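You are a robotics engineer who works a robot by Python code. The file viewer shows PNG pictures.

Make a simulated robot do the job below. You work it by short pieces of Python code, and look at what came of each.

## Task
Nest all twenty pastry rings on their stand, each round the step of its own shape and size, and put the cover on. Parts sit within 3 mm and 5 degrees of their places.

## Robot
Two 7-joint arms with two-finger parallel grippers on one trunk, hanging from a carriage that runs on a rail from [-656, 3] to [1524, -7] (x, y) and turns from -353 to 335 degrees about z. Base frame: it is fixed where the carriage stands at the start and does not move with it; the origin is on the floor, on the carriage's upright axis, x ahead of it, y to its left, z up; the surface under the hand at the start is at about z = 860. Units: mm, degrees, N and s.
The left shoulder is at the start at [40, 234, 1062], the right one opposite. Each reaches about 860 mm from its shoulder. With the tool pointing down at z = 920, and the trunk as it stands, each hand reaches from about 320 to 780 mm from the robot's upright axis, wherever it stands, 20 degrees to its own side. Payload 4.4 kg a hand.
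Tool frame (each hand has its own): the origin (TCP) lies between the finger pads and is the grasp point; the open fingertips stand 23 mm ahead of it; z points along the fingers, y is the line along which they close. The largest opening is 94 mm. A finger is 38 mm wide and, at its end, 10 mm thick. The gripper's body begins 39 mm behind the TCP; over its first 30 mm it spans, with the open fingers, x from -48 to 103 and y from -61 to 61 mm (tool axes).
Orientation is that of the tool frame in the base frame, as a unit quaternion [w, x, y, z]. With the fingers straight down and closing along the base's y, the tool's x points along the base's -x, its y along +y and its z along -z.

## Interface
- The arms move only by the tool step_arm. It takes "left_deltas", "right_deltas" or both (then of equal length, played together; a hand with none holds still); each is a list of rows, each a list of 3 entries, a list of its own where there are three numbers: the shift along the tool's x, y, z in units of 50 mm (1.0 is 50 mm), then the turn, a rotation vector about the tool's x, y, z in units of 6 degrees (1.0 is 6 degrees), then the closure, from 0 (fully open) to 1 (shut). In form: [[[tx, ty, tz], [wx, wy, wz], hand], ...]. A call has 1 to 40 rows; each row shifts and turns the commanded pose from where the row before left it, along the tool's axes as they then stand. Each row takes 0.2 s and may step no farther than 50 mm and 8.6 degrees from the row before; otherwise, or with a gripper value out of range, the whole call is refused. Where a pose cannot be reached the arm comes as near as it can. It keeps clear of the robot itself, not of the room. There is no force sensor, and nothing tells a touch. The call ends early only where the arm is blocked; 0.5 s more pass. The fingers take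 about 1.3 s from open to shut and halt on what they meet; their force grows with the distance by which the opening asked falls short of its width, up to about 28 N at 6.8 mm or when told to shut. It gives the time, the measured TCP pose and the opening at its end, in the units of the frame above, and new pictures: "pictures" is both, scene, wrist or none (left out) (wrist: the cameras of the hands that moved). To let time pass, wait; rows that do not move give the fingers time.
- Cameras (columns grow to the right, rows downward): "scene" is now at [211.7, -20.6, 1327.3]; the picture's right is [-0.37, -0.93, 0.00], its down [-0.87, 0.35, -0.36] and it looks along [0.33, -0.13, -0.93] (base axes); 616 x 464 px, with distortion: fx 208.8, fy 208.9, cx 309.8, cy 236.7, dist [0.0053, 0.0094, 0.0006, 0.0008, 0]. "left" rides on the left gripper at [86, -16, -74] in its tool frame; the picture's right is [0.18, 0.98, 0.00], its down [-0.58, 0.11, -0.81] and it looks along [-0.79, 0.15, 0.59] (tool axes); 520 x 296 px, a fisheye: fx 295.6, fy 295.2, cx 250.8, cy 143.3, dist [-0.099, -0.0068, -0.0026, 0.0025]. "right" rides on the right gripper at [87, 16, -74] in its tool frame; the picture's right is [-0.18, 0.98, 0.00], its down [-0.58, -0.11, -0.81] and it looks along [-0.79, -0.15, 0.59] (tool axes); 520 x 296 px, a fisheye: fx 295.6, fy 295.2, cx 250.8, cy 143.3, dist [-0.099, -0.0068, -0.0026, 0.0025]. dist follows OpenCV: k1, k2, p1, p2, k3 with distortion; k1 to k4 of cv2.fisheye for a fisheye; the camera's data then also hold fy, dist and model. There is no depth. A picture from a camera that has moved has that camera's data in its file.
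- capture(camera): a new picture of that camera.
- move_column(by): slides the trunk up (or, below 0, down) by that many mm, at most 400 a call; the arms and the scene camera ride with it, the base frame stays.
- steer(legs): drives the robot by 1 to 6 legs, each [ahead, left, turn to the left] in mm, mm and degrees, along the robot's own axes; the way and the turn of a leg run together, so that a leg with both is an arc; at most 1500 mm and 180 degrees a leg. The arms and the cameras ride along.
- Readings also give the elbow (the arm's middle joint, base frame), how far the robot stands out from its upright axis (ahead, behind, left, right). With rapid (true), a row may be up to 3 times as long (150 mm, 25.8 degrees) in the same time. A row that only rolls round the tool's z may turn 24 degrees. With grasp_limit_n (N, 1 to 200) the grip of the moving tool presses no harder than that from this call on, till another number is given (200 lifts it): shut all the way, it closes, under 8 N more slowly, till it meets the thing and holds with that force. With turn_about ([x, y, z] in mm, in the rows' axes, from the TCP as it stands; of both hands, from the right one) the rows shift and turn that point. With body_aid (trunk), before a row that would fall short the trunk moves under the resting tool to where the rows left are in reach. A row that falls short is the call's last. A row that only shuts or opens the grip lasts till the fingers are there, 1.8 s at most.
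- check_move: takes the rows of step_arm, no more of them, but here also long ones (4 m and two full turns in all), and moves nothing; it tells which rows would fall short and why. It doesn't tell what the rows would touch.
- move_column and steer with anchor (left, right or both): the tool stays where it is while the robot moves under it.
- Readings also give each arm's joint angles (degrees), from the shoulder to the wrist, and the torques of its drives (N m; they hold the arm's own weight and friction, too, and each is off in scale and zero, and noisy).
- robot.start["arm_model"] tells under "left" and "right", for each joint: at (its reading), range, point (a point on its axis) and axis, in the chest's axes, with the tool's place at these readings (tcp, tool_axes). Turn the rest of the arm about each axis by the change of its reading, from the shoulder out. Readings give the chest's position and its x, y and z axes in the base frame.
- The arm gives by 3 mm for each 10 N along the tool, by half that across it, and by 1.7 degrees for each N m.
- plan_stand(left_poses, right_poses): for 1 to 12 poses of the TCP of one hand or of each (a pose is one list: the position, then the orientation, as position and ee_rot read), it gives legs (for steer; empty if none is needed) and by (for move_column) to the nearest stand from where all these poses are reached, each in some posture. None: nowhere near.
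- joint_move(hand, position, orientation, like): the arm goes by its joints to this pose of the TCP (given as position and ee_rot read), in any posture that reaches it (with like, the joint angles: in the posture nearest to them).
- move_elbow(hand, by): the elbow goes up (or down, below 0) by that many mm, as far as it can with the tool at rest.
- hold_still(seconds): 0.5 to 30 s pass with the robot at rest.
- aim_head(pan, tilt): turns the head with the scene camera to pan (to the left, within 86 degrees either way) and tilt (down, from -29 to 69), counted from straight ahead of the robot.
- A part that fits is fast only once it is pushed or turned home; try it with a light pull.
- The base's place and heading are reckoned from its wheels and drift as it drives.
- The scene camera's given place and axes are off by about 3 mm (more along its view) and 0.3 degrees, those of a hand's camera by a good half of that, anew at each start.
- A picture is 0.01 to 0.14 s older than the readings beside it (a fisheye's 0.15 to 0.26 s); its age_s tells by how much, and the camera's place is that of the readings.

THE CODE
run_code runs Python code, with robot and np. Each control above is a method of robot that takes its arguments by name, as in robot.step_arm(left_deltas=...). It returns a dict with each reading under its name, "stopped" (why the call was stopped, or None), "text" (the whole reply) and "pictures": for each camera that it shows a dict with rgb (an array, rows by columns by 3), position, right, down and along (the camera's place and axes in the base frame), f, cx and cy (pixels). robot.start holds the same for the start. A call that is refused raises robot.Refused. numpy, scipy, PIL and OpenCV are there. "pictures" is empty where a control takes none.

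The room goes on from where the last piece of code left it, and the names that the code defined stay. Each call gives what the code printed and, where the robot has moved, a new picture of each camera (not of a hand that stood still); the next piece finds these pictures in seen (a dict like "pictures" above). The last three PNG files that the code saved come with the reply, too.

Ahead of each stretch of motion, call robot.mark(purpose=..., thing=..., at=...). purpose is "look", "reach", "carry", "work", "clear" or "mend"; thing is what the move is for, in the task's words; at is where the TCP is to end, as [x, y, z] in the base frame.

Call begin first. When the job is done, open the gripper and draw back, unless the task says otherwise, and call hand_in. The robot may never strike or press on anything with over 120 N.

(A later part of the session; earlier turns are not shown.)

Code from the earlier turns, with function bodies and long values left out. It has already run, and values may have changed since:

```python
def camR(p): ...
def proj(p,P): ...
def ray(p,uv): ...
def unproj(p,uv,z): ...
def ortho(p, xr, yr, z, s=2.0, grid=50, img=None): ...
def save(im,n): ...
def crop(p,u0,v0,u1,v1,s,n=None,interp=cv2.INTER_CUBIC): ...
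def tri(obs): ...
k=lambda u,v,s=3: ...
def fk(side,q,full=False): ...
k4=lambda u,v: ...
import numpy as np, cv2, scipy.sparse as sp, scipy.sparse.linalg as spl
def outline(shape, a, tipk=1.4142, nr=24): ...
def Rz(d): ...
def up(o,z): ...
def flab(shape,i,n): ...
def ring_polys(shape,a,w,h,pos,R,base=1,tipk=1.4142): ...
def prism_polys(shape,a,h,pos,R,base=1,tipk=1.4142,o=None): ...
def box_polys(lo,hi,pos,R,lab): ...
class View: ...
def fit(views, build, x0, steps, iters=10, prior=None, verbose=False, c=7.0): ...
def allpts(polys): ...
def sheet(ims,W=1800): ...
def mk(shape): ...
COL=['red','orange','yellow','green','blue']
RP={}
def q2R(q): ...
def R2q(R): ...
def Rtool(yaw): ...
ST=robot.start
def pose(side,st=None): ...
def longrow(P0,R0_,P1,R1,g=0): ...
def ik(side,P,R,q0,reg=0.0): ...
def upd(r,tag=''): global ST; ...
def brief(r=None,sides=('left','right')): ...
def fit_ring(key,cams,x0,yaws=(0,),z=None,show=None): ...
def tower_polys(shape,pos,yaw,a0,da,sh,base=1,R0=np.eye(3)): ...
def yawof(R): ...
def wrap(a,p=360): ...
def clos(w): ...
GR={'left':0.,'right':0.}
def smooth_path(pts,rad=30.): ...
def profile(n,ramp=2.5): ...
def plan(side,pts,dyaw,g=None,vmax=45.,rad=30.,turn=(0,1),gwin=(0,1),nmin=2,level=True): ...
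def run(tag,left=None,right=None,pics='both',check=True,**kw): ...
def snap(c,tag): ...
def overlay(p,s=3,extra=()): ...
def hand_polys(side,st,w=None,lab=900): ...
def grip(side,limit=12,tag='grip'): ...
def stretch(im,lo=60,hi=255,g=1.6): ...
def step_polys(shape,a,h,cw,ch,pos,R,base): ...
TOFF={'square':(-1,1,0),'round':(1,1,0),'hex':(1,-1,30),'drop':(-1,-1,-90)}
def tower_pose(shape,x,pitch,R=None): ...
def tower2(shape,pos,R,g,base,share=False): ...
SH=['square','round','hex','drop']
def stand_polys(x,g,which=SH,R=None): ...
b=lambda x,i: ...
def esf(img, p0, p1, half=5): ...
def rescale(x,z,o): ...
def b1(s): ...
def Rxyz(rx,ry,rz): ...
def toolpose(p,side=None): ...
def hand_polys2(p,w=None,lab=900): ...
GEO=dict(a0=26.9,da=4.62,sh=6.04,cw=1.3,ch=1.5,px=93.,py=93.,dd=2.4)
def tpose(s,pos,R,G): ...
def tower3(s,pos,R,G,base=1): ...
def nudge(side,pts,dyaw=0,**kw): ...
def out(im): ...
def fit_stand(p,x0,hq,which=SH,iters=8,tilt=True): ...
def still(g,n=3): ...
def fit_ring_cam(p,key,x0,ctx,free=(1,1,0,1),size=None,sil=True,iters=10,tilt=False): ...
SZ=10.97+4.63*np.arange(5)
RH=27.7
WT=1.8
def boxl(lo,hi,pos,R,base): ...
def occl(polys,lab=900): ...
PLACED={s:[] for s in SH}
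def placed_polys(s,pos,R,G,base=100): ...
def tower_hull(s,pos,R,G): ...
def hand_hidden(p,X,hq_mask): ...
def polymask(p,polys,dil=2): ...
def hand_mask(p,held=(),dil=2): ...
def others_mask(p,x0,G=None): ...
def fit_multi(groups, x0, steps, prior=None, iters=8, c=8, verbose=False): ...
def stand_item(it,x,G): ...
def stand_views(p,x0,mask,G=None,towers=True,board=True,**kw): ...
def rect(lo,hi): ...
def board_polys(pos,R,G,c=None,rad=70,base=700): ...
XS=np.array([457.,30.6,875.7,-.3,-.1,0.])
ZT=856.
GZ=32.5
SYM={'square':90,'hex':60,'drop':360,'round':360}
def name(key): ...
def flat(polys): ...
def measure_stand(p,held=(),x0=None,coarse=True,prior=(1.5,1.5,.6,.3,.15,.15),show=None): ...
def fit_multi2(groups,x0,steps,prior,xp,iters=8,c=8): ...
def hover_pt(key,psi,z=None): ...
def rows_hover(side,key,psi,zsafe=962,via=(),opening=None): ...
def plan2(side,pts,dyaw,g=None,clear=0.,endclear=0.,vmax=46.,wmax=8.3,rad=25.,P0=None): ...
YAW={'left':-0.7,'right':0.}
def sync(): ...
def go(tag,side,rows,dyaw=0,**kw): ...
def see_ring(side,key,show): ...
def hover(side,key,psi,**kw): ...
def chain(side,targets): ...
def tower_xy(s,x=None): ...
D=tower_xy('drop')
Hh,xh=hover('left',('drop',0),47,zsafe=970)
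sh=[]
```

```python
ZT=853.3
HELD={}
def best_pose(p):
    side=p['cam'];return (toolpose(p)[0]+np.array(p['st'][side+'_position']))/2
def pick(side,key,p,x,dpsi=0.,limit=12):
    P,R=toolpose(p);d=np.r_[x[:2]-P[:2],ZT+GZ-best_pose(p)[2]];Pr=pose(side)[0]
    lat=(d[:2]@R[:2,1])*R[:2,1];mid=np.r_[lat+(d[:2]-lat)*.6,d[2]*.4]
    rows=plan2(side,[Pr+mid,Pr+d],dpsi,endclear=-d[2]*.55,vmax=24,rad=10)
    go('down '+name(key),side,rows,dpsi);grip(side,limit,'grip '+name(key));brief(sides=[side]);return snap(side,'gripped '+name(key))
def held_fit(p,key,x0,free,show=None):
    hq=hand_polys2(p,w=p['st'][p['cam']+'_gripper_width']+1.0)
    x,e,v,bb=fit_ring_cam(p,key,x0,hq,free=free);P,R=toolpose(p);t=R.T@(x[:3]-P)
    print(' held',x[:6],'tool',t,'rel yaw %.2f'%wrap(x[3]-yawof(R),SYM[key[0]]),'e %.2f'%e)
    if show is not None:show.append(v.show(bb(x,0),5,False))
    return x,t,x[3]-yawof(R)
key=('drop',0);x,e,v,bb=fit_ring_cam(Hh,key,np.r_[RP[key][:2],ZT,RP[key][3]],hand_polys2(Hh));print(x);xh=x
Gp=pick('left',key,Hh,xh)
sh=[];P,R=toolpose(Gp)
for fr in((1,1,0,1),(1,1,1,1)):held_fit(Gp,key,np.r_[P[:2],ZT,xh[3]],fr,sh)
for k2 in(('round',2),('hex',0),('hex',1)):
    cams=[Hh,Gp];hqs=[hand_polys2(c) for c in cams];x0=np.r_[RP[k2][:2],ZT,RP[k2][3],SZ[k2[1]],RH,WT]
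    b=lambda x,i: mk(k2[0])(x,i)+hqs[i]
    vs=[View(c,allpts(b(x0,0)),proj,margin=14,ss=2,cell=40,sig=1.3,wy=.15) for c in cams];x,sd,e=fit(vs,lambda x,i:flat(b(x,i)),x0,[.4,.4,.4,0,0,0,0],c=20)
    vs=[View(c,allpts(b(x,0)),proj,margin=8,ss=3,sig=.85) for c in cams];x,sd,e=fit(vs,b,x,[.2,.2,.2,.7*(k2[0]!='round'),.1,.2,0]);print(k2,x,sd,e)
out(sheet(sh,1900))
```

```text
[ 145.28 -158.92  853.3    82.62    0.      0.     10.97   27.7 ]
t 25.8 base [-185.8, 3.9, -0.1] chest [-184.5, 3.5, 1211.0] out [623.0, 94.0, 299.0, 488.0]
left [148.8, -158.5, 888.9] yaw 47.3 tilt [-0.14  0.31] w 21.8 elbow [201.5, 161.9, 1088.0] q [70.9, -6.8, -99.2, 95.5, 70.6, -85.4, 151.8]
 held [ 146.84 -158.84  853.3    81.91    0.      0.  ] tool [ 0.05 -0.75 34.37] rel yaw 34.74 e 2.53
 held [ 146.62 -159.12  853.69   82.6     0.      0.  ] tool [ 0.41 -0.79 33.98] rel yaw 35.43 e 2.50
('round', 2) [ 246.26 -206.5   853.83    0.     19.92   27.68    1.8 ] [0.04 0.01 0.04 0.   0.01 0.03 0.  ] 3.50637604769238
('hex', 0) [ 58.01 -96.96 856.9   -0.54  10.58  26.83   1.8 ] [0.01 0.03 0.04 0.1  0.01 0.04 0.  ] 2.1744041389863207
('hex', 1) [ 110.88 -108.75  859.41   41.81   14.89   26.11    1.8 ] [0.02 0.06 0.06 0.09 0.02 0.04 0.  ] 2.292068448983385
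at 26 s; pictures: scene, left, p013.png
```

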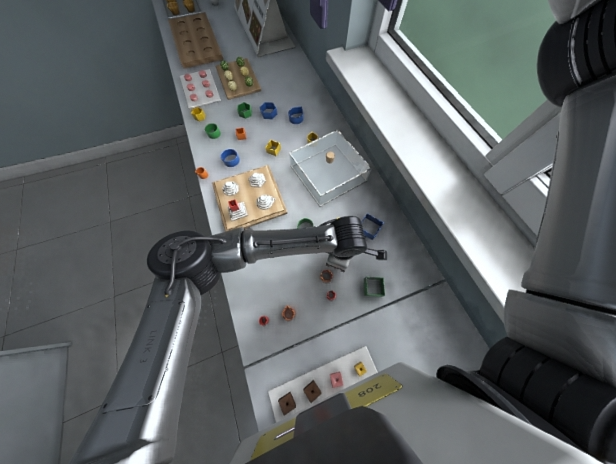

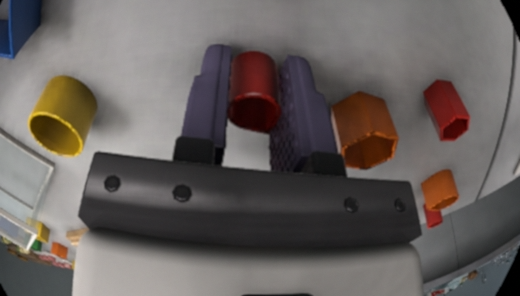

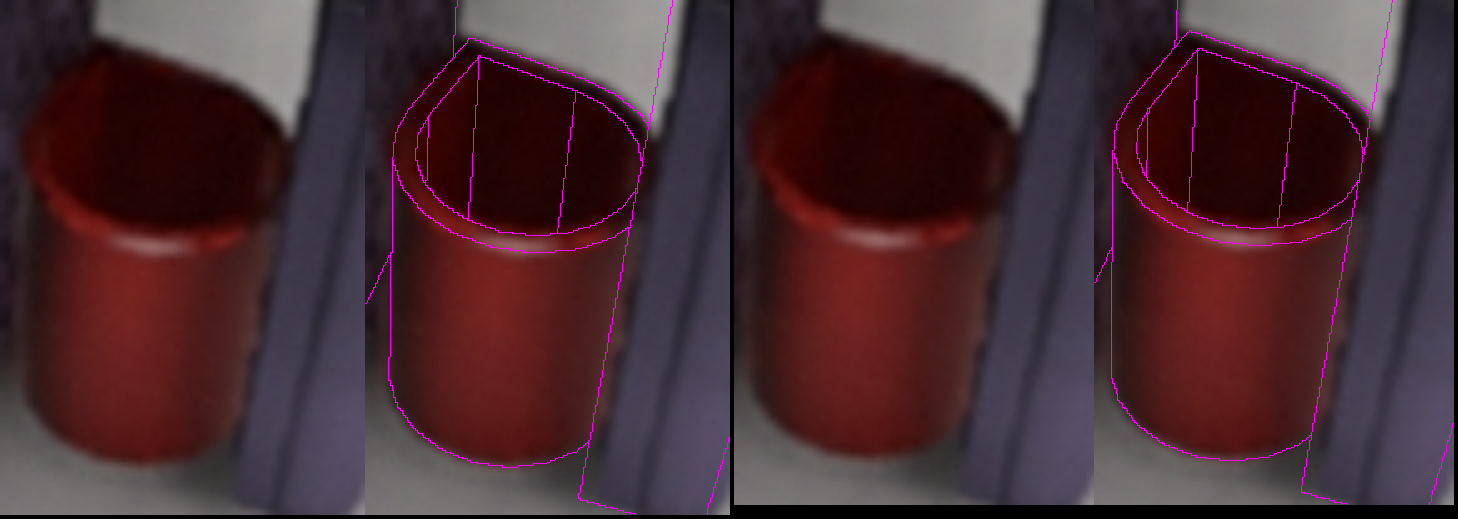

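```python
HOFF={'left':np.array([0,-.9,0.]),'right':np.zeros(3)}
def hand_polys2(p,w=None,lab=900):
    P,R=toolpose(p);P=P+R@HOFF[p['cam']];w=p['st'][p['cam']+'_gripper_width'] if w is None else w;out_=[]
    for sg in(1,-1):
        for lo,hi in(((-19,w/2,-30),(19,w/2+10,24.5)),((-19,w/2,-40),(19,w/2+14,4))):
            y=sorted([sg*lo[1],sg*hi[1]]);out_+=box_polys((lo[0],y[0],lo[2]),(hi[0],y[1],hi[2]),P,R,lab)
    out_+=box_polys((-25,-58,-69),(25,58,-36),P,R,lab)
    return out_
def seat(key,x=None):
    x=XS if x is None else x;tp,tR=tpose(key[0],x[:3],Rxyz(x[4],x[5],x[3]),GEO);return tp+[0,0,(4-key[1])*GEO['sh']],x[3]+TOFF[key[0]][2]
def top_z(key): return XS[2]+(5*GEO['sh'] if key[1]==0 else 4*GEO['sh']+RH)
def place_yaw(side,key,want):
    if key[0]=='round':return want
    return want+wrap(seat(key)[1]-HELD[side]['ry']-want,SYM[key[0]])
def rows_carry(side,key,psi,zsafe=None,via=(),gap=5):
    P,R=pose(side);t=HELD[side]['t'];S,_=seat(key);T=np.r_[S[:2]-(Rtool(psi)@t)[:2],top_z(key)+gap+t[2]]
    zs=zsafe or max(T[2]+5,955);pts=([[P[0],P[1],zs]] if P[2]<zs-10 else [])+list(via)+[[T[0],T[1],zs],T]
    return plan2(side,pts,psi-YAW[side],clear=min(30,max(0,zs-P[2]-10)),rad=38)+still(GR[side])
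def carry(side,key,want,**kw):
    psi=place_yaw(side,key,want);S,_=seat(key);robot.mark(purpose='carry',thing=name(key),at=[float(S[0]),float(S[1]),float(S[2]+HELD[side]['t'][2])])
    rows=rows_carry(side,key,psi,**kw);print(len(rows),'rows, psi %.1f'%psi);go('carry '+name(key),side,rows,psi-YAW[side]);brief(sides=[side])
    return assess(side,key)
def held_polys(p,key,grow=0):
    side=p['cam'];P,R=toolpose(p);h=HELD[side];return ring_polys(key[0],SZ[key[1]]+grow,WT+grow,RH+grow,P+R@h['t'],Rz(yawof(R)+h['ry']))
def assess(side,key,coarse=True):
    global XS
    p=snap(side,'over '+name(key));P,R=toolpose(p);h=HELD[side];sh=[]
    x,t,ry=held_fit(p,key,np.r_[P+R@h['t'],yawof(R)+h['ry']],(1,1,0,1),sh)
    xs=measure_stand(p,held_polys(p,key,.5),coarse=coarse,show=sh);XS=.5*XS+.5*xs;XS[3:]=[-.3,-.1,0] if abs(xs[3]+.3)<.8 else [xs[3],0,0]
    S,ya=seat(key,xs);ring=P+R@h['t'];d=S-ring;dy=0 if key[0]=='round' else wrap(ya-yawof(R)-h['ry'],SYM[key[0]])
    print(' to seat',d,'dyaw %.2f'%dy,' (by this picture alone:',S-x[:3],'%.2f)'%(0 if key[0]=='round' else wrap(ya-x[3],SYM[key[0]])))
    out(sheet(sh,1900)[:1900]);return d,dy
HELD['left']=dict(t=np.array([.2,-.77,34.2]),ry=35.1)
d,dy=carry('left',key,-125)
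```

```text
26 rows, psi -125.4
t 31.1 base [-185.8, 3.9, -0.1] chest [-185.4, 2.2, 1213.6] out [652.0, 94.0, 322.0, 489.0]
left [409.8, -14.8, 944.4] yaw -124.8 tilt [-0.    0.26] w 21.8 elbow [229.5, 249.2, 1164.0] q [82.9, 6.7, -96.7, 66.8, 86.4, -80.4, -64.0]
 held [410.51 -17.28 909.97 -88.96   0.     0.  ] tool [-0.36 -0.17 34.2 ] rel yaw 35.88 e 3.06
 stand [452.68  28.06 876.11  -0.08  -0.1    0.2 ] sd [0.03 0.04 0.06 0.03] e 2.55 coarse [452.41  27.77 875.99  -0.03]
 to seat [-4.15  0.2  -9.51] dyaw -0.34  (by this picture alone: [-4.32  1.   -9.51] -1.12)
at 31 s; pictures: scene, left, p014.png
```

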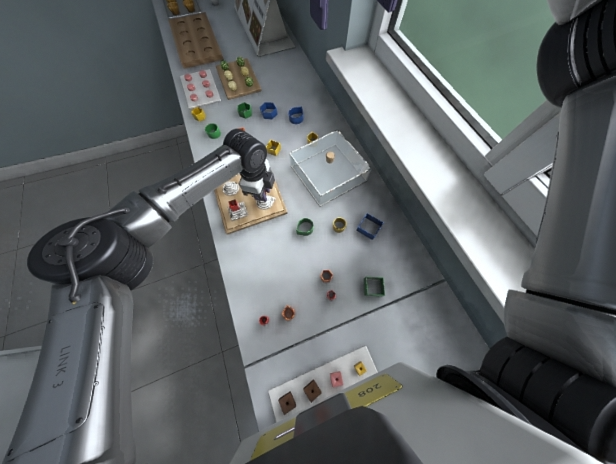

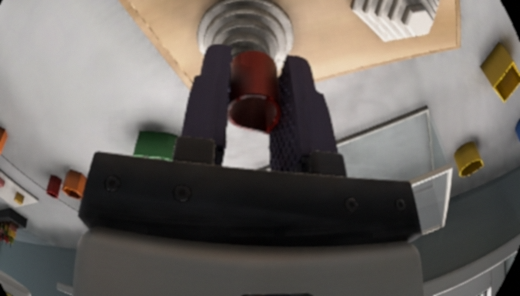

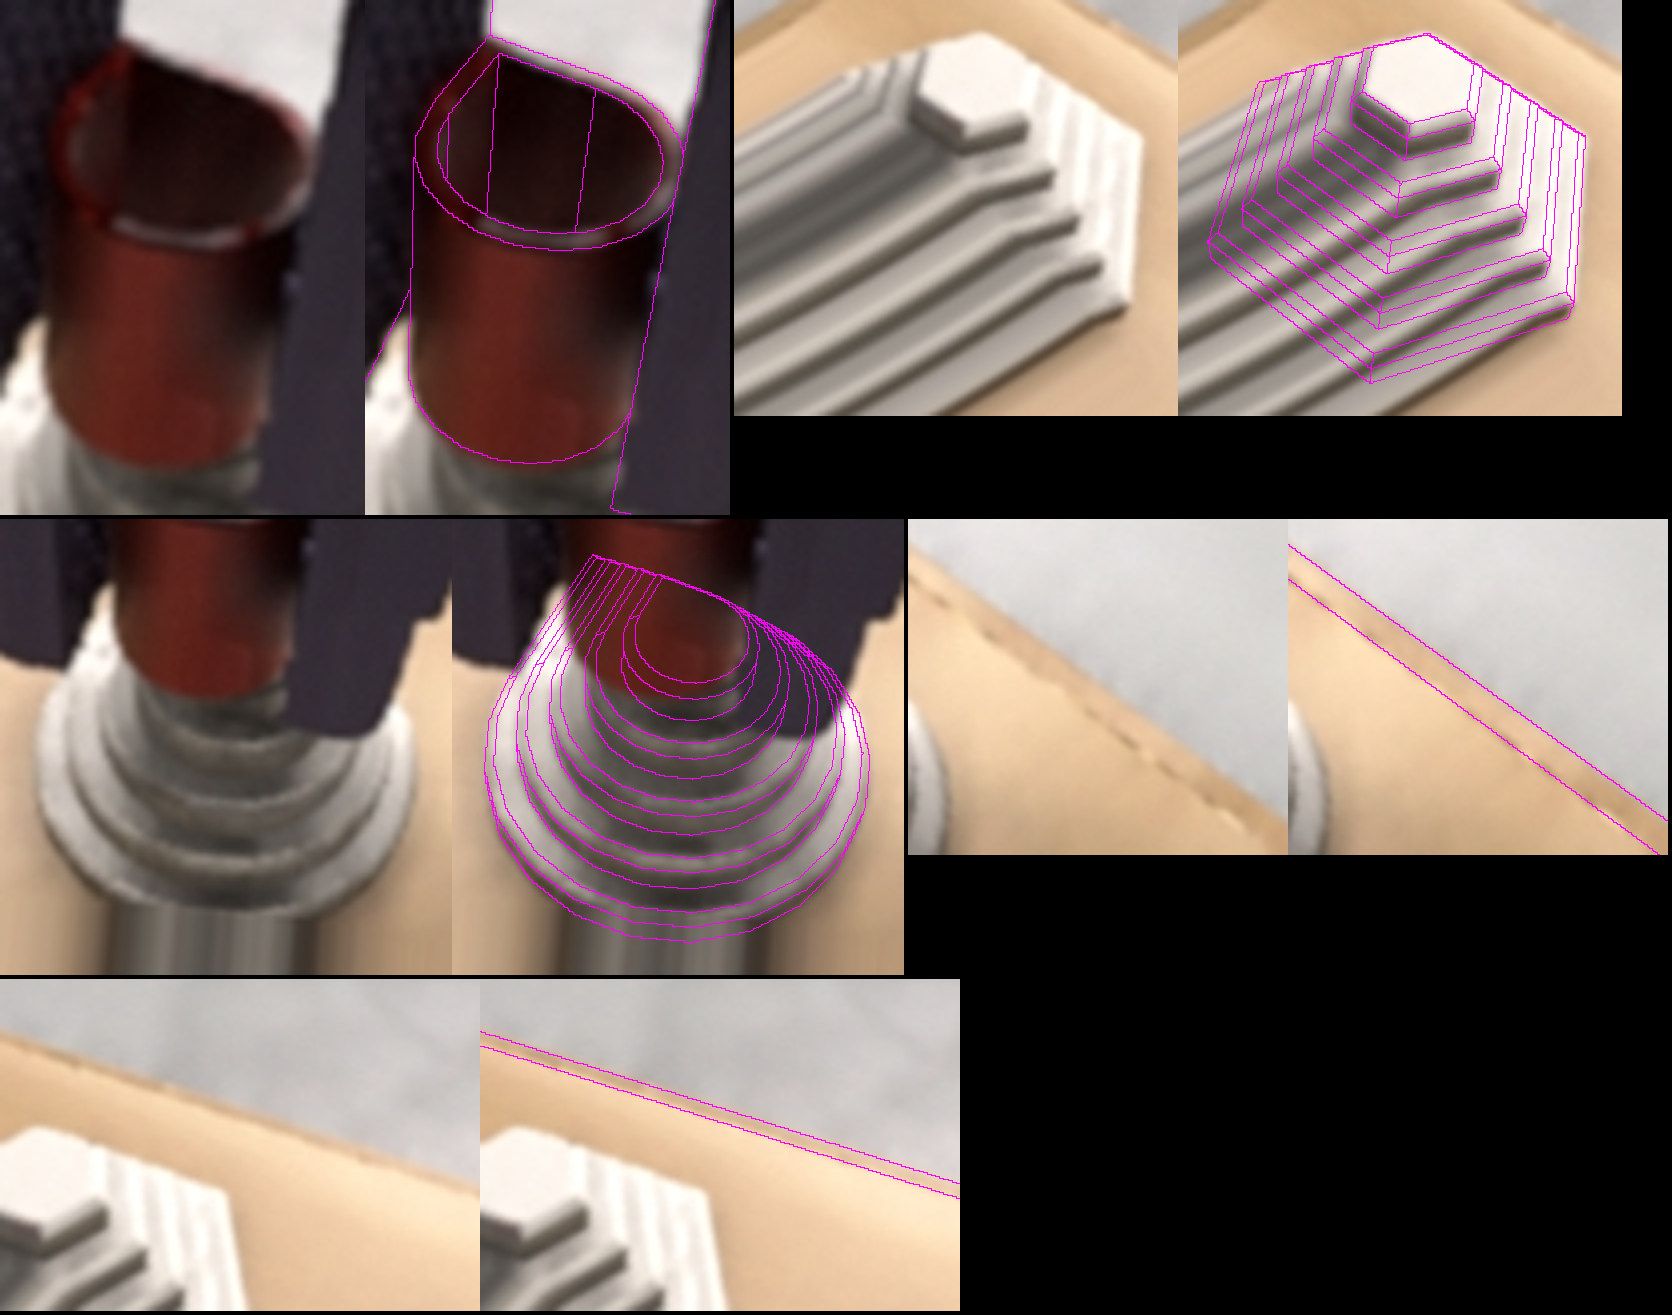

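```python
def lower(side,key,d,dy,short=0.3,free=None):
    P,R=pose(side);free=3. if free is None else free;d=np.array(d,float);dz=d[2]+short
    # sideways part first, while the ring is still clear
    Rp=Rtool(yawof(R));Rn=Rtool(yawof(R)+dy);z1=-min(1.,free)
    rows=[longrow(P,Rp,P+[d[0],d[1],z1],Rn,GR[side])];rem=dz-z1
    if -rem>20: steps=np.array([.1,.22,.26,.22,.12,.08])*rem
    else: steps=np.array([.25,.4,.35])*rem
    rows+=[[[0,0,float(-s/50)],[0,0,0],GR[side]] for s in steps]
    rows=[[[float(a) for a in r[0]],[float(a) for a in r[1]],r[2]] for r in rows]
    t0=np.array(ST[side+'_joint torques']);go('lower '+name(key),side,rows,dy,check=False);P1=pose(side)[0]
    print(' asked',np.r_[d[:2],dz],'moved',P1-P,'torque change',np.array(ST[side+'_joint torques'])-t0)
    return P1[2]-P[2]-dz
def release(side,key,extra=14):
    robot.mark(purpose='clear',thing=name(key),at=[float(a) for a in pose(side)[0]+[0,0,40]])
    go('release',side,still(clos(2*SZ[key[1]]+extra),1),check=False);return verify(side,key)
def verify(side,key):
    p=snap(side,'released '+name(key));P,R=toolpose(p);sh=[];S,ya=seat(key);h=HELD[side]
    x0=XS.copy();x0[:2]+=(P+R@h['t']-S)[:2]
    xs=measure_stand(p,held_polys(p,key,2),x0=x0,show=sh);S,ya=seat(key,xs)
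    x,e,v,bb=fit_ring_cam(p,key,np.r_[S,ya],hand_polys2(p));da=wrap(x[3]-ya,SYM[key[0]]) if key[0]!='round' else 0
    x2,e2,v2,_=fit_ring_cam(p,key,x,hand_polys2(p),free=(1,1,1,1,1,1),sil=False)
    print(' seat check: off',x[:3]-S,'yaw %.2f e %.2f'%(da,e),'| free',x2[:3]-S,'tilt',x2[4:6],'e %.2f'%e2,'| seat in tool',R.T@(S-P),'held',h['t'])
    PLACED[key[0]]=[q for q in PLACED[key[0]] if q[0]!=key[1]]+[(key[1],*np.clip((x[:2]-S[:2]),-.7,.7),float(np.clip(da,-2,2)))];RP.pop(key,None)
    out(sheet([v.show(bb(x,0),5,False)]+sh,1900)[:1900]);return p
lag=lower('left',key,[-4.2,.5,-9.5],-.6)
if lag<2: Vp=release('left',key)
```

```text
asked [-4.2  0.5 -9.2] moved [-2.9  1.  -9.1] torque change [-0.54 -0.36  0.06 -0.5  -0.25  0.08 -0.11]
 stand [454.22  27.45 876.64  -0.1   -0.04   0.16] sd [0.03 0.04 0.06 0.03] e 2.59 coarse [453.87  27.07 876.46  -0.01]
 seat check: off [0.02 0.05 0.  ] yaw 1.08 e 3.65 | free [ 0.01 -0.02 -0.19] tilt [ 0.37 -0.24] e 3.58 | seat in tool [-1.16 -0.2  34.06] held [ 0.2  -0.77 34.2 ]
at 33 s; pictures: scene, left, p015.png
```

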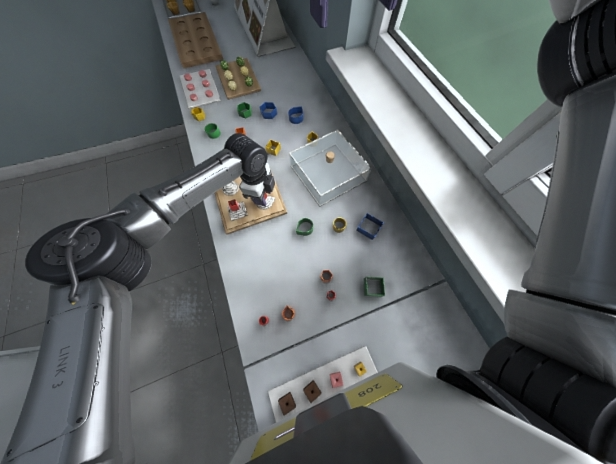

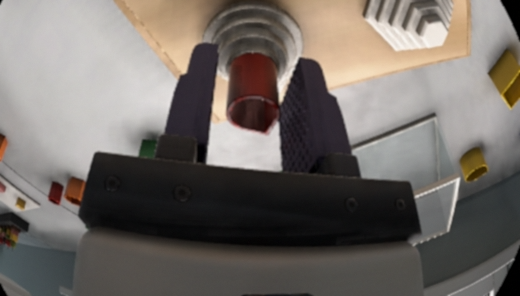

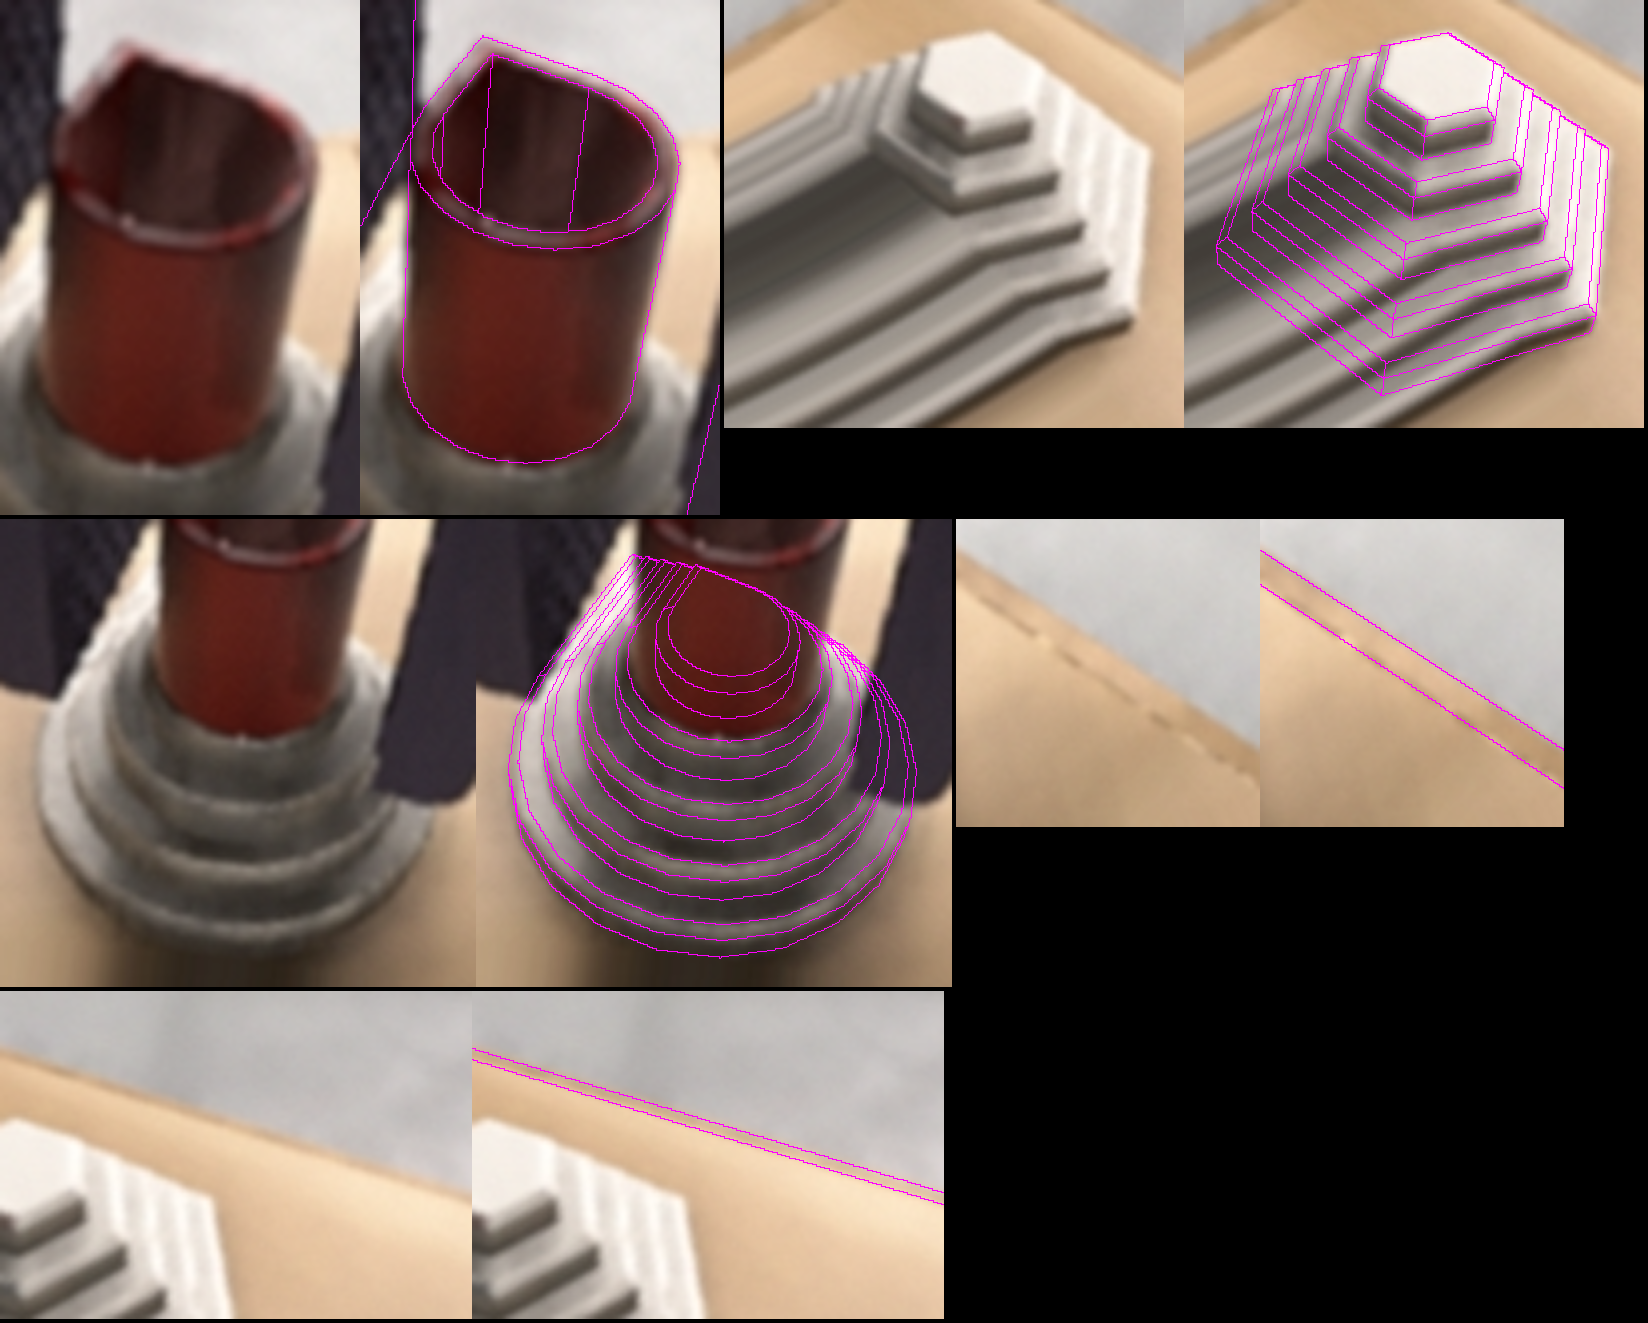

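```python
HE={'left':np.array([2.3,0,0]),'right':np.zeros(3)}
XS0=np.array([454.9,30.,876.,-.2,-.1,0.])
def xs_for(side,psi):
    x=XS0.copy();x[:3]+=Rz(psi)@HE[side];return x
def carry(side,key,want,**kw):
    global XS
    XS=xs_for(side,want);psi=place_yaw(side,key,want);XS=xs_for(side,psi);S,_=seat(key)
    robot.mark(purpose='carry',thing=name(key),at=[float(S[0]),float(S[1]),float(S[2]+HELD[side]['t'][2])])
    rows=rows_carry(side,key,psi,**kw);print(len(rows),'rows, psi %.1f'%psi);go('carry '+name(key),side,rows,psi-YAW[side]);brief(sides=[side])
    return assess(side,key)
SLOG=[]
def assess(side,key,coarse=True,x0=None):
    global XS
    p=snap(side,'over '+name(key));P,R=toolpose(p);h=HELD[side];sh=[]
    x,t,ry=held_fit(p,key,np.r_[P+R@h['t'],yawof(R)+h['ry']],(1,1,0,1),sh)
    xs=measure_stand(p,held_polys(p,key,.5),x0=x0,coarse=coarse,show=sh);XS=xs.copy();SLOG.append((side,YAW[side],xs,P))
    x_=xs.copy();x_[:3]-=Rz(YAW[side])@HE[side];XS0[:3]+=.4*(x_[:3]-XS0[:3])
    S,ya=seat(key,xs);ring=P+R@h['t'];d=S-ring;rnd=key[0]=='round';dy=0 if rnd else wrap(ya-yawof(R)-h['ry'],SYM[key[0]])
    d2=S-x[:3];dy2=0 if rnd else wrap(ya-x[3],SYM[key[0]])
    print(' to seat',d,'dyaw %.2f'%dy,' (by this picture alone:',d2,'%.2f)'%dy2)
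    out(sheet([cv2.resize(i,None,fx=.75,fy=.75,interpolation=cv2.INTER_AREA) for i in sh[:5]],1900)[:1900]);return (d+d2)/2,(dy+dy2)/2
def verify(side,key):
    p=snap(side,'released '+name(key));P,R=toolpose(p);sh=[];S,ya=seat(key);h=HELD[side]
    x0=XS.copy();x0[:2]+=(P+R@h['t']-S)[:2]
    xs=measure_stand(p,held_polys(p,key,2),x0=x0,show=sh);S,ya=seat(key,xs)
    x,e,v,bb=fit_ring_cam(p,key,np.r_[S,ya],hand_polys2(p));da=wrap(x[3]-ya,SYM[key[0]]) if key[0]!='round' else 0
    x2,e2,v2,_=fit_ring_cam(p,key,x,hand_polys2(p),free=(1,1,1,1,1,1),sil=False)
    print(' seat check: off',x[:3]-S,'yaw %.2f e %.2f'%(da,e),'| free',x2[:3]-S,'tilt',x2[4:6],'e %.2f'%e2,'| seat in tool',R.T@(S-P),'held',h['t'])
    PLACED[key[0]]=[q for q in PLACED[key[0]] if q[0]!=key[1]]+[(key[1],*np.clip((x[:2]-S[:2]),-.7,.7),float(np.clip(da,-2,2)))];RP.pop(key,None)
    out(v.show(bb(x,0),4,False));return p
def see_ring(side,key,show):
    p=snap(side,'hover '+name(key));hq=hand_polys2(p);x0=np.r_[RP[key][:2],ZT,RP[key][3]];x0[:3]+=Rz(YAW[side])@HE[side]-[2,0,0]
    x,e,v,bb=fit_ring_cam(p,key,x0,hq);x2,e2,_,_=fit_ring_cam(p,key,x,hq,free=(1,1,1,1),sil=False)
    print(' ring',x[:4],'was',RP[key],'e %.2f'%e,'| z free',x2[:4]);show.append(v.show(bb(x,0),4,False));return p,x
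def take(side,key,p,x,dpsi=0.):
    Gp=pick(side,key,p,x,dpsi);P,R=toolpose(Gp);sh=[];z=ZT+(P[2]-best_pose(Gp)[2])
    xa,ta,ra=held_fit(Gp,key,np.r_[P[:2]+(R@[0,-.5,0])[:2],z,x[3]],(1,1,0,1),sh);xb,tb,rb=held_fit(Gp,key,xa,(1,1,1,1))
    HELD[side]=dict(t=(ta+tb)/2,ry=(ra+rb)/2 if key[0]!='round' else 0.);out(sh[0]);return Gp
key=('drop',1)
print(chain('left',[([408,-15,975],-125),([58,32,975],-53),([58,32,886],-53),([58,32,975],-53),([408,-15,975],-125),([66,98,975],-125),([66,98,886],-125)]))
Hh,xh=hover('left',key,-53,zsafe=970)
```

```text
left hand would fall short: row 6, 7 (row 6: joint 4 at its end (1 is at the shoulder); short by 20.0 mm and 0.0 degrees; another posture of the arm reaches the last pose; with body_aid the robot looks for a place from which the rows are in reach)
16 rows
t 36.4 base [-185.8, 3.9, -0.1] chest [-185.5, 2.0, 1212.5] out [623.0, 94.0, 399.0, 489.0]
left [54.4, 34.4, 930.4] yaw -53.1 tilt [0.21 0.15] w 57.0 elbow [206.0, 323.2, 1110.5] q [75.6, 17.8, -104.5, 138.8, 66.7, -88.5, 70.0]
 ring [ 58.49  26.44 853.3  -10.89] was [ 58.25  32.07 855.   -17.74] e 2.68 | z free [ 58.04  26.88 854.17 -11.05]
at 36 s; pictures: scene, left, p016.png
```

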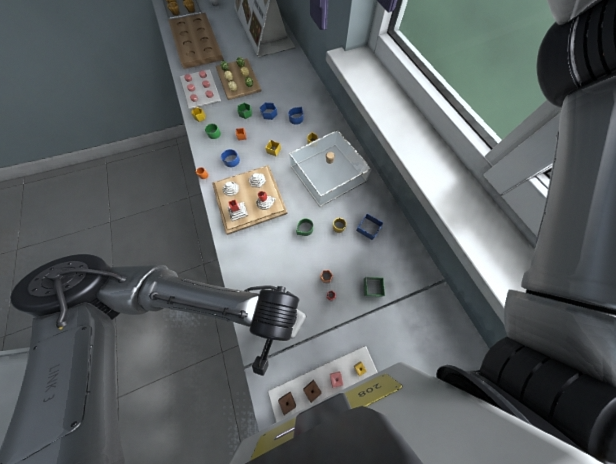

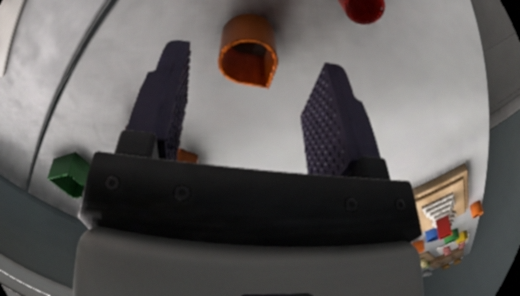

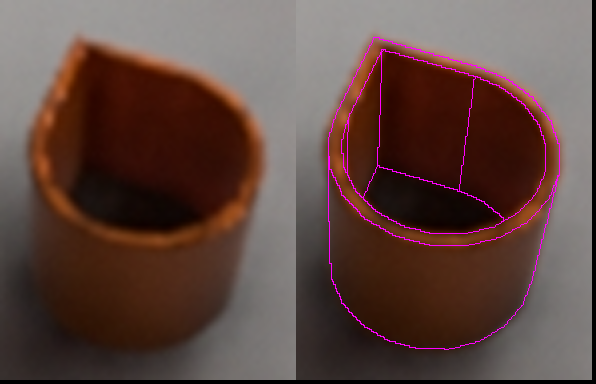

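```python
Gp=take('left',key,Hh,xh,dpsi=4)
d,dy=carry('left',key,-128)
```

```text
t 39.6 base [-185.8, 3.9, -0.1] chest [-185.5, 2.1, 1212.5] out [623.0, 94.0, 397.0, 489.0]
left [59.0, 27.6, 885.7] yaw -49.3 tilt [-0.16  0.2 ] w 31.4 elbow [199.7, 320.3, 1082.1] q [70.8, 17.5, -107.9, 133.5, 60.7, -86.4, 70.6]
 held [ 59.6   27.11 853.59 -10.93   0.     0.  ] tool [ 0.61 -0.52 32.69] rel yaw 38.38 e 1.81
 held [ 59.38  27.29 853.84 -10.66   0.     0.  ] tool [ 0.9  -0.57 32.44] rel yaw 38.65 e 1.79
16 rows, psi -128.7
t 43.5 base [-185.8, 3.9, -0.1] chest [-185.1, 1.4, 1210.4] out [656.0, 94.0, 325.0, 488.0]
left [407.1, -15.5, 964.0] yaw -128.8 tilt [0.05 0.15] w 31.4 elbow [229.0, 250.7, 1179.6] q [85.5, 7.2, -97.3, 68.9, 88.6, -81.2, -66.6]
 held [408.   -17.72 930.89 -92.09   0.     0.  ] tool [ 0.97 -0.18 32.56] rel yaw 36.73 e 3.55
 stand [452.71  28.35 875.89  -0.42   0.34   0.03] sd [0.06 0.06 0.13 0.04] e 2.49 coarse [452.38  28.22 874.93  -0.31]
 to seat [ -1.61   1.95 -37.16] dyaw -0.11  (by this picture alone: [ -2.03   2.01 -37.16] 1.67)
at 44 s; pictures: scene, left, p017.png, p018.png
```

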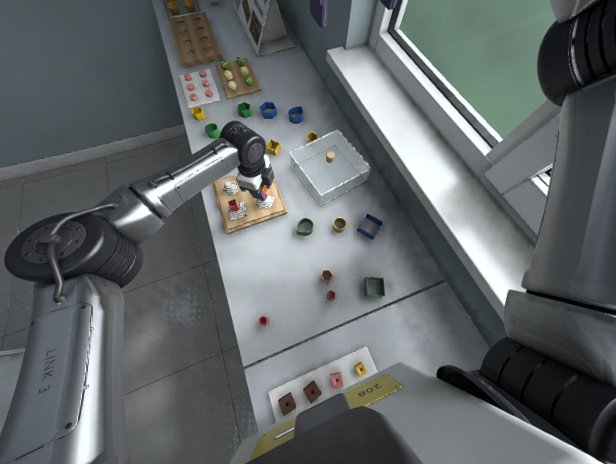

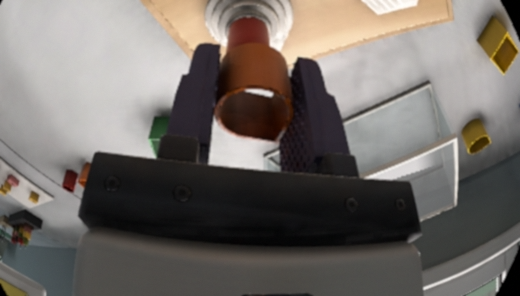

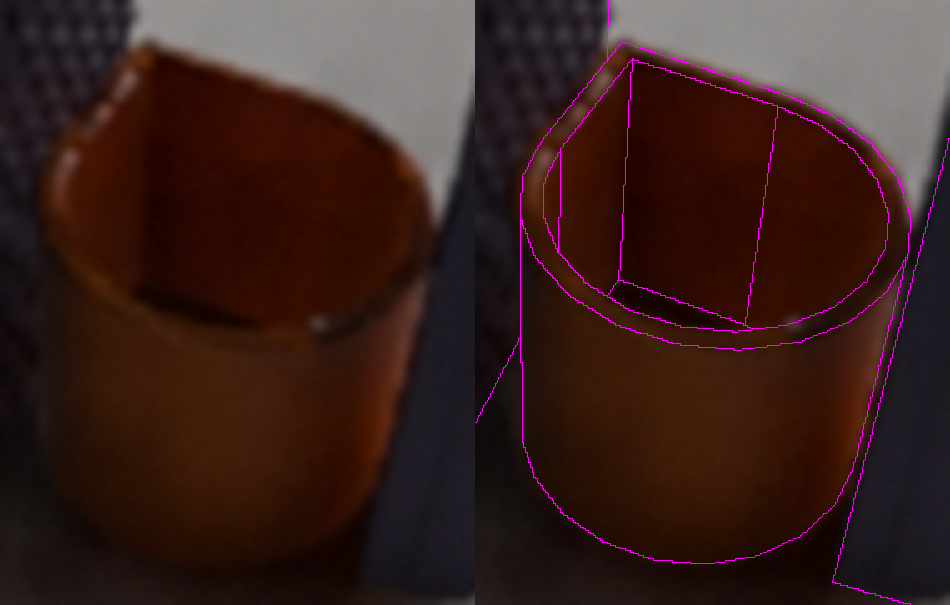

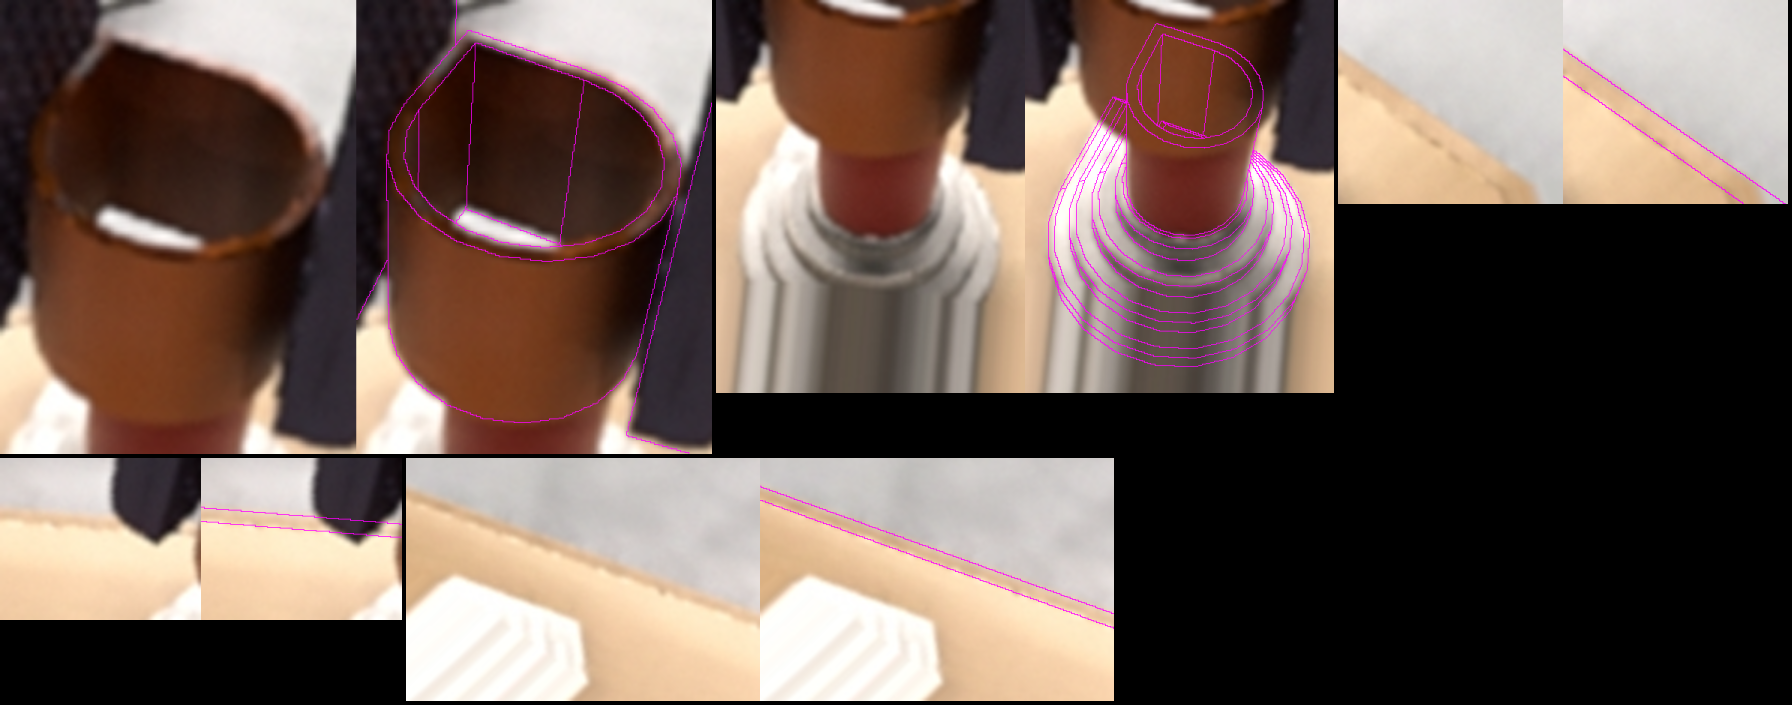

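```python
lag=lower('left',key,d,.4)
if lag<2: Vp=release('left',key)
```

```text
asked [ -1.82   1.98 -36.86] moved [ -1.7  -0.9 -37. ] torque change [ 0.43 -1.58 -0.01 -0.03 -0.01 -0.19  0.06]
 stand [453.24  28.5  876.01  -0.16   0.03   0.09] sd [0.04 0.04 0.05 0.03] e 2.38 coarse [453.28  28.3  876.28  -0.42]
 seat check: off [-0.84 -0.18  0.  ] yaw -6.99 e 4.33 | free [-0.7  -0.15  0.47] tilt [-0.7 -0.1] e 4.27 | seat in tool [ 2.21 -0.95 33.5 ] held [ 0.75 -0.55 32.56]
at 46 s; pictures: scene, left, p019.png
```

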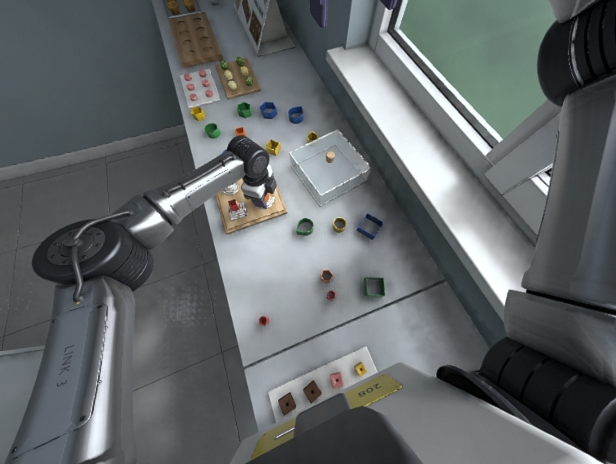

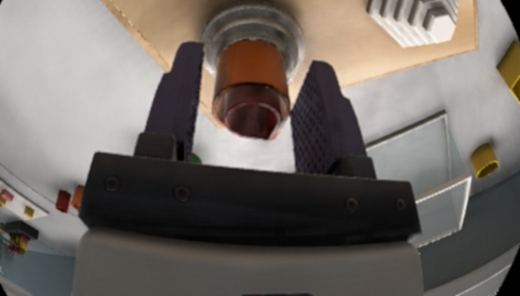

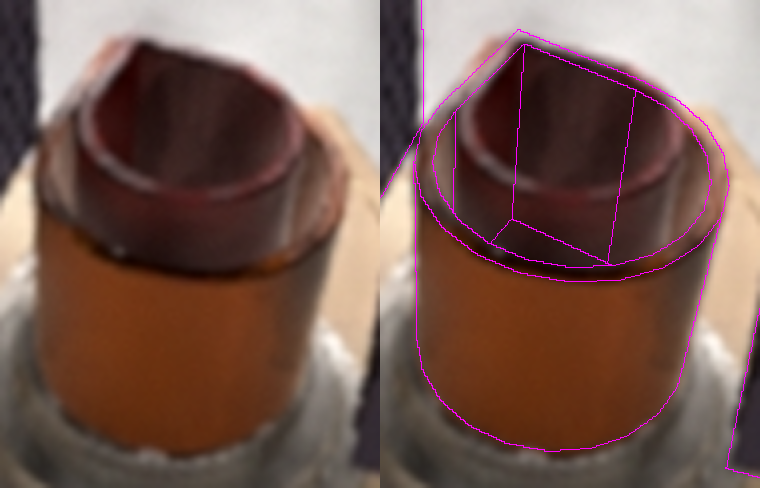

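```python
def check_seat(p,key,xs):
    pos,R=xs[:3],Rxyz(xs[4],xs[5],xs[3]);s=key[0];S,ya=seat(key,xs);sv=PLACED[s];PLACED[s]=[q for q in sv if q[0]!=key[1]]
    ctx=[(q,800+(l-100)) for q,l in placed_polys(s,pos,R,GEO)]+[(q,860+(l-1)//14*2+((l-1)%14 in range(1,7))) for q,l in tower3(s,pos,R,GEO)]+hand_polys2(p);PLACED[s]=sv
    x,e,v,bb=fit_ring_cam(p,key,np.r_[S,ya],ctx,sil=False);da=wrap(x[3]-ya,SYM[s]) if s!='round' else 0
    x2,e2,v2,_=fit_ring_cam(p,key,x,ctx,free=(1,1,1,1,1,1),sil=False)
    P,Rt=toolpose(p);print(' seat check: off',x[:3]-S,'yaw %.2f e %.2f'%(da,e),'| free',x2[:3]-S,'tilt',x2[4:6],'e %.2f'%e2,'| seat in tool',Rt.T@(S-P),'held',HELD[p['cam']]['t'])
    PLACED[s]=[q for q in PLACED[s] if q[0]!=key[1]]+[(key[1],*np.clip((x[:2]-S[:2]),-.7,.7),float(np.clip(da,-2,2)))];RP.pop(key,None)
    out(v.show(bb(x,0),4,False))
def verify(side,key):
    p=snap(side,'released '+name(key));P,R=toolpose(p);S,ya=seat(key);h=HELD[side]
    x0=XS.copy();x0[:2]+=(P+R@h['t']-S)[:2]
    xs=measure_stand(p,held_polys(p,key,2),x0=x0);p['xs']=xs;check_seat(p,key,xs);return p
check_seat(Vp,key,np.array([453.24,28.5,876.01,-.16,.03,.09]))
P=pose('left')[0]
for h in(40,60,80):
    print(h,chain('left',[([408,-15,960],-128),([66,97,955-h],-128),([66,97,886-h],-128),([66,97,965-h],-128),([503-60,76,960-h],-128),([503-60,76,930-h],-128)]))
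```

```text
seat check: off [-0.61 -0.07  0.  ] yaw 1.80 e 3.50 | free [-0.42  0.1  -0.04] tilt [ 0.24 -0.37] e 3.51 | seat in tool [ 2.2  -0.95 33.5 ] held [ 0.75 -0.55 32.56]
40 every row is in reach
60 every row is in reach
80 every row is in reach
at 46 s; pictures: scene, p020.png
```

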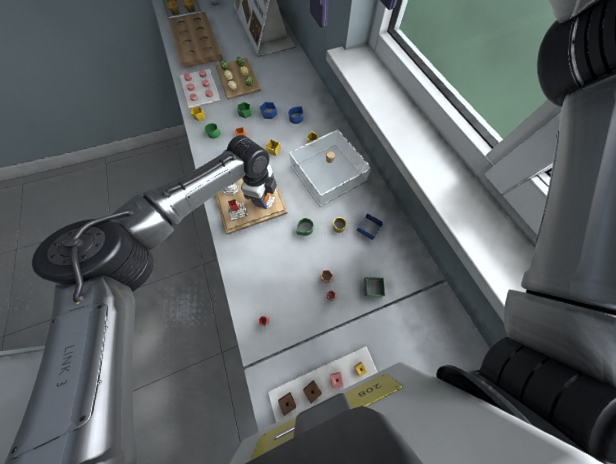

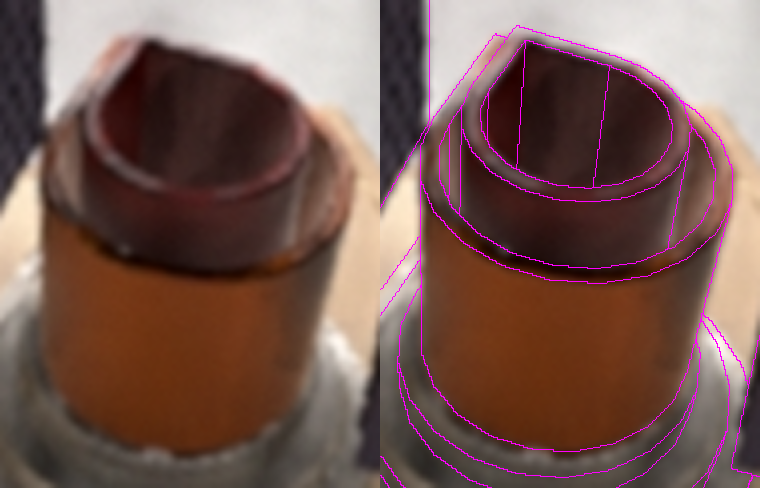

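```python
for psi in(-90,-120):
    print(psi,chain('left',[([443,76,930],-128),([58-60,-95,955-45],psi),([58-60,-95,886-45],psi),([58-60,-95,960-45],psi),([501-60,-16,965-45],psi),([501-60,-16,930-45],psi)]))
robot.mark(purpose='clear',thing='orange drop ring',at=[405,-16,972])
upd(robot.move_column(by=45),'column');sync();brief()
key=('round',0)
Hh,xh=hover('left',key,-128,zsafe=965)
```

```text
-90 every row is in reach
-120 every row is in reach
t 47.3 base [-185.7, 3.9, -0.1] chest [-184.4, 1.1, 1254.7] out [653.0, 94.0, 322.0, 487.0]
left [405.4, -16.6, 973.4] yaw -128.2 tilt [0.   0.26] w 45.5 elbow [227.6, 247.1, 1204.1] q [82.8, 6.6, -98.9, 67.4, 87.0, -78.5, -66.5]
right [382.9, -228.4, 1380.0] yaw 0.1 tilt [0.11 0.  ] w 93.9 elbow [153.4, -411.6, 1394.5] q [114.6, 33.1, -82.8, 73.1, 104.9, -115.2, 44.5]
14 rows
t 50.9 base [-185.8, 3.9, -0.1] chest [-185.5, 2.4, 1260.6] out [623.0, 94.0, 474.0, 489.0]
left [67.9, 99.3, 929.2] yaw -128.3 tilt [0.11 0.31] w 48.7 elbow [175.7, 398.2, 1159.5] q [74.2, 30.1, -112.9, 139.3, 57.5, -81.7, -13.7]
 ring [ 65.65  94.34 853.3    0.  ] was [ 65.99  98.   855.     0.  ] e 2.41 | z free [ 65.39  93.83 852.49   0.  ]
at 51 s; pictures: scene, right, left, p021.png
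```

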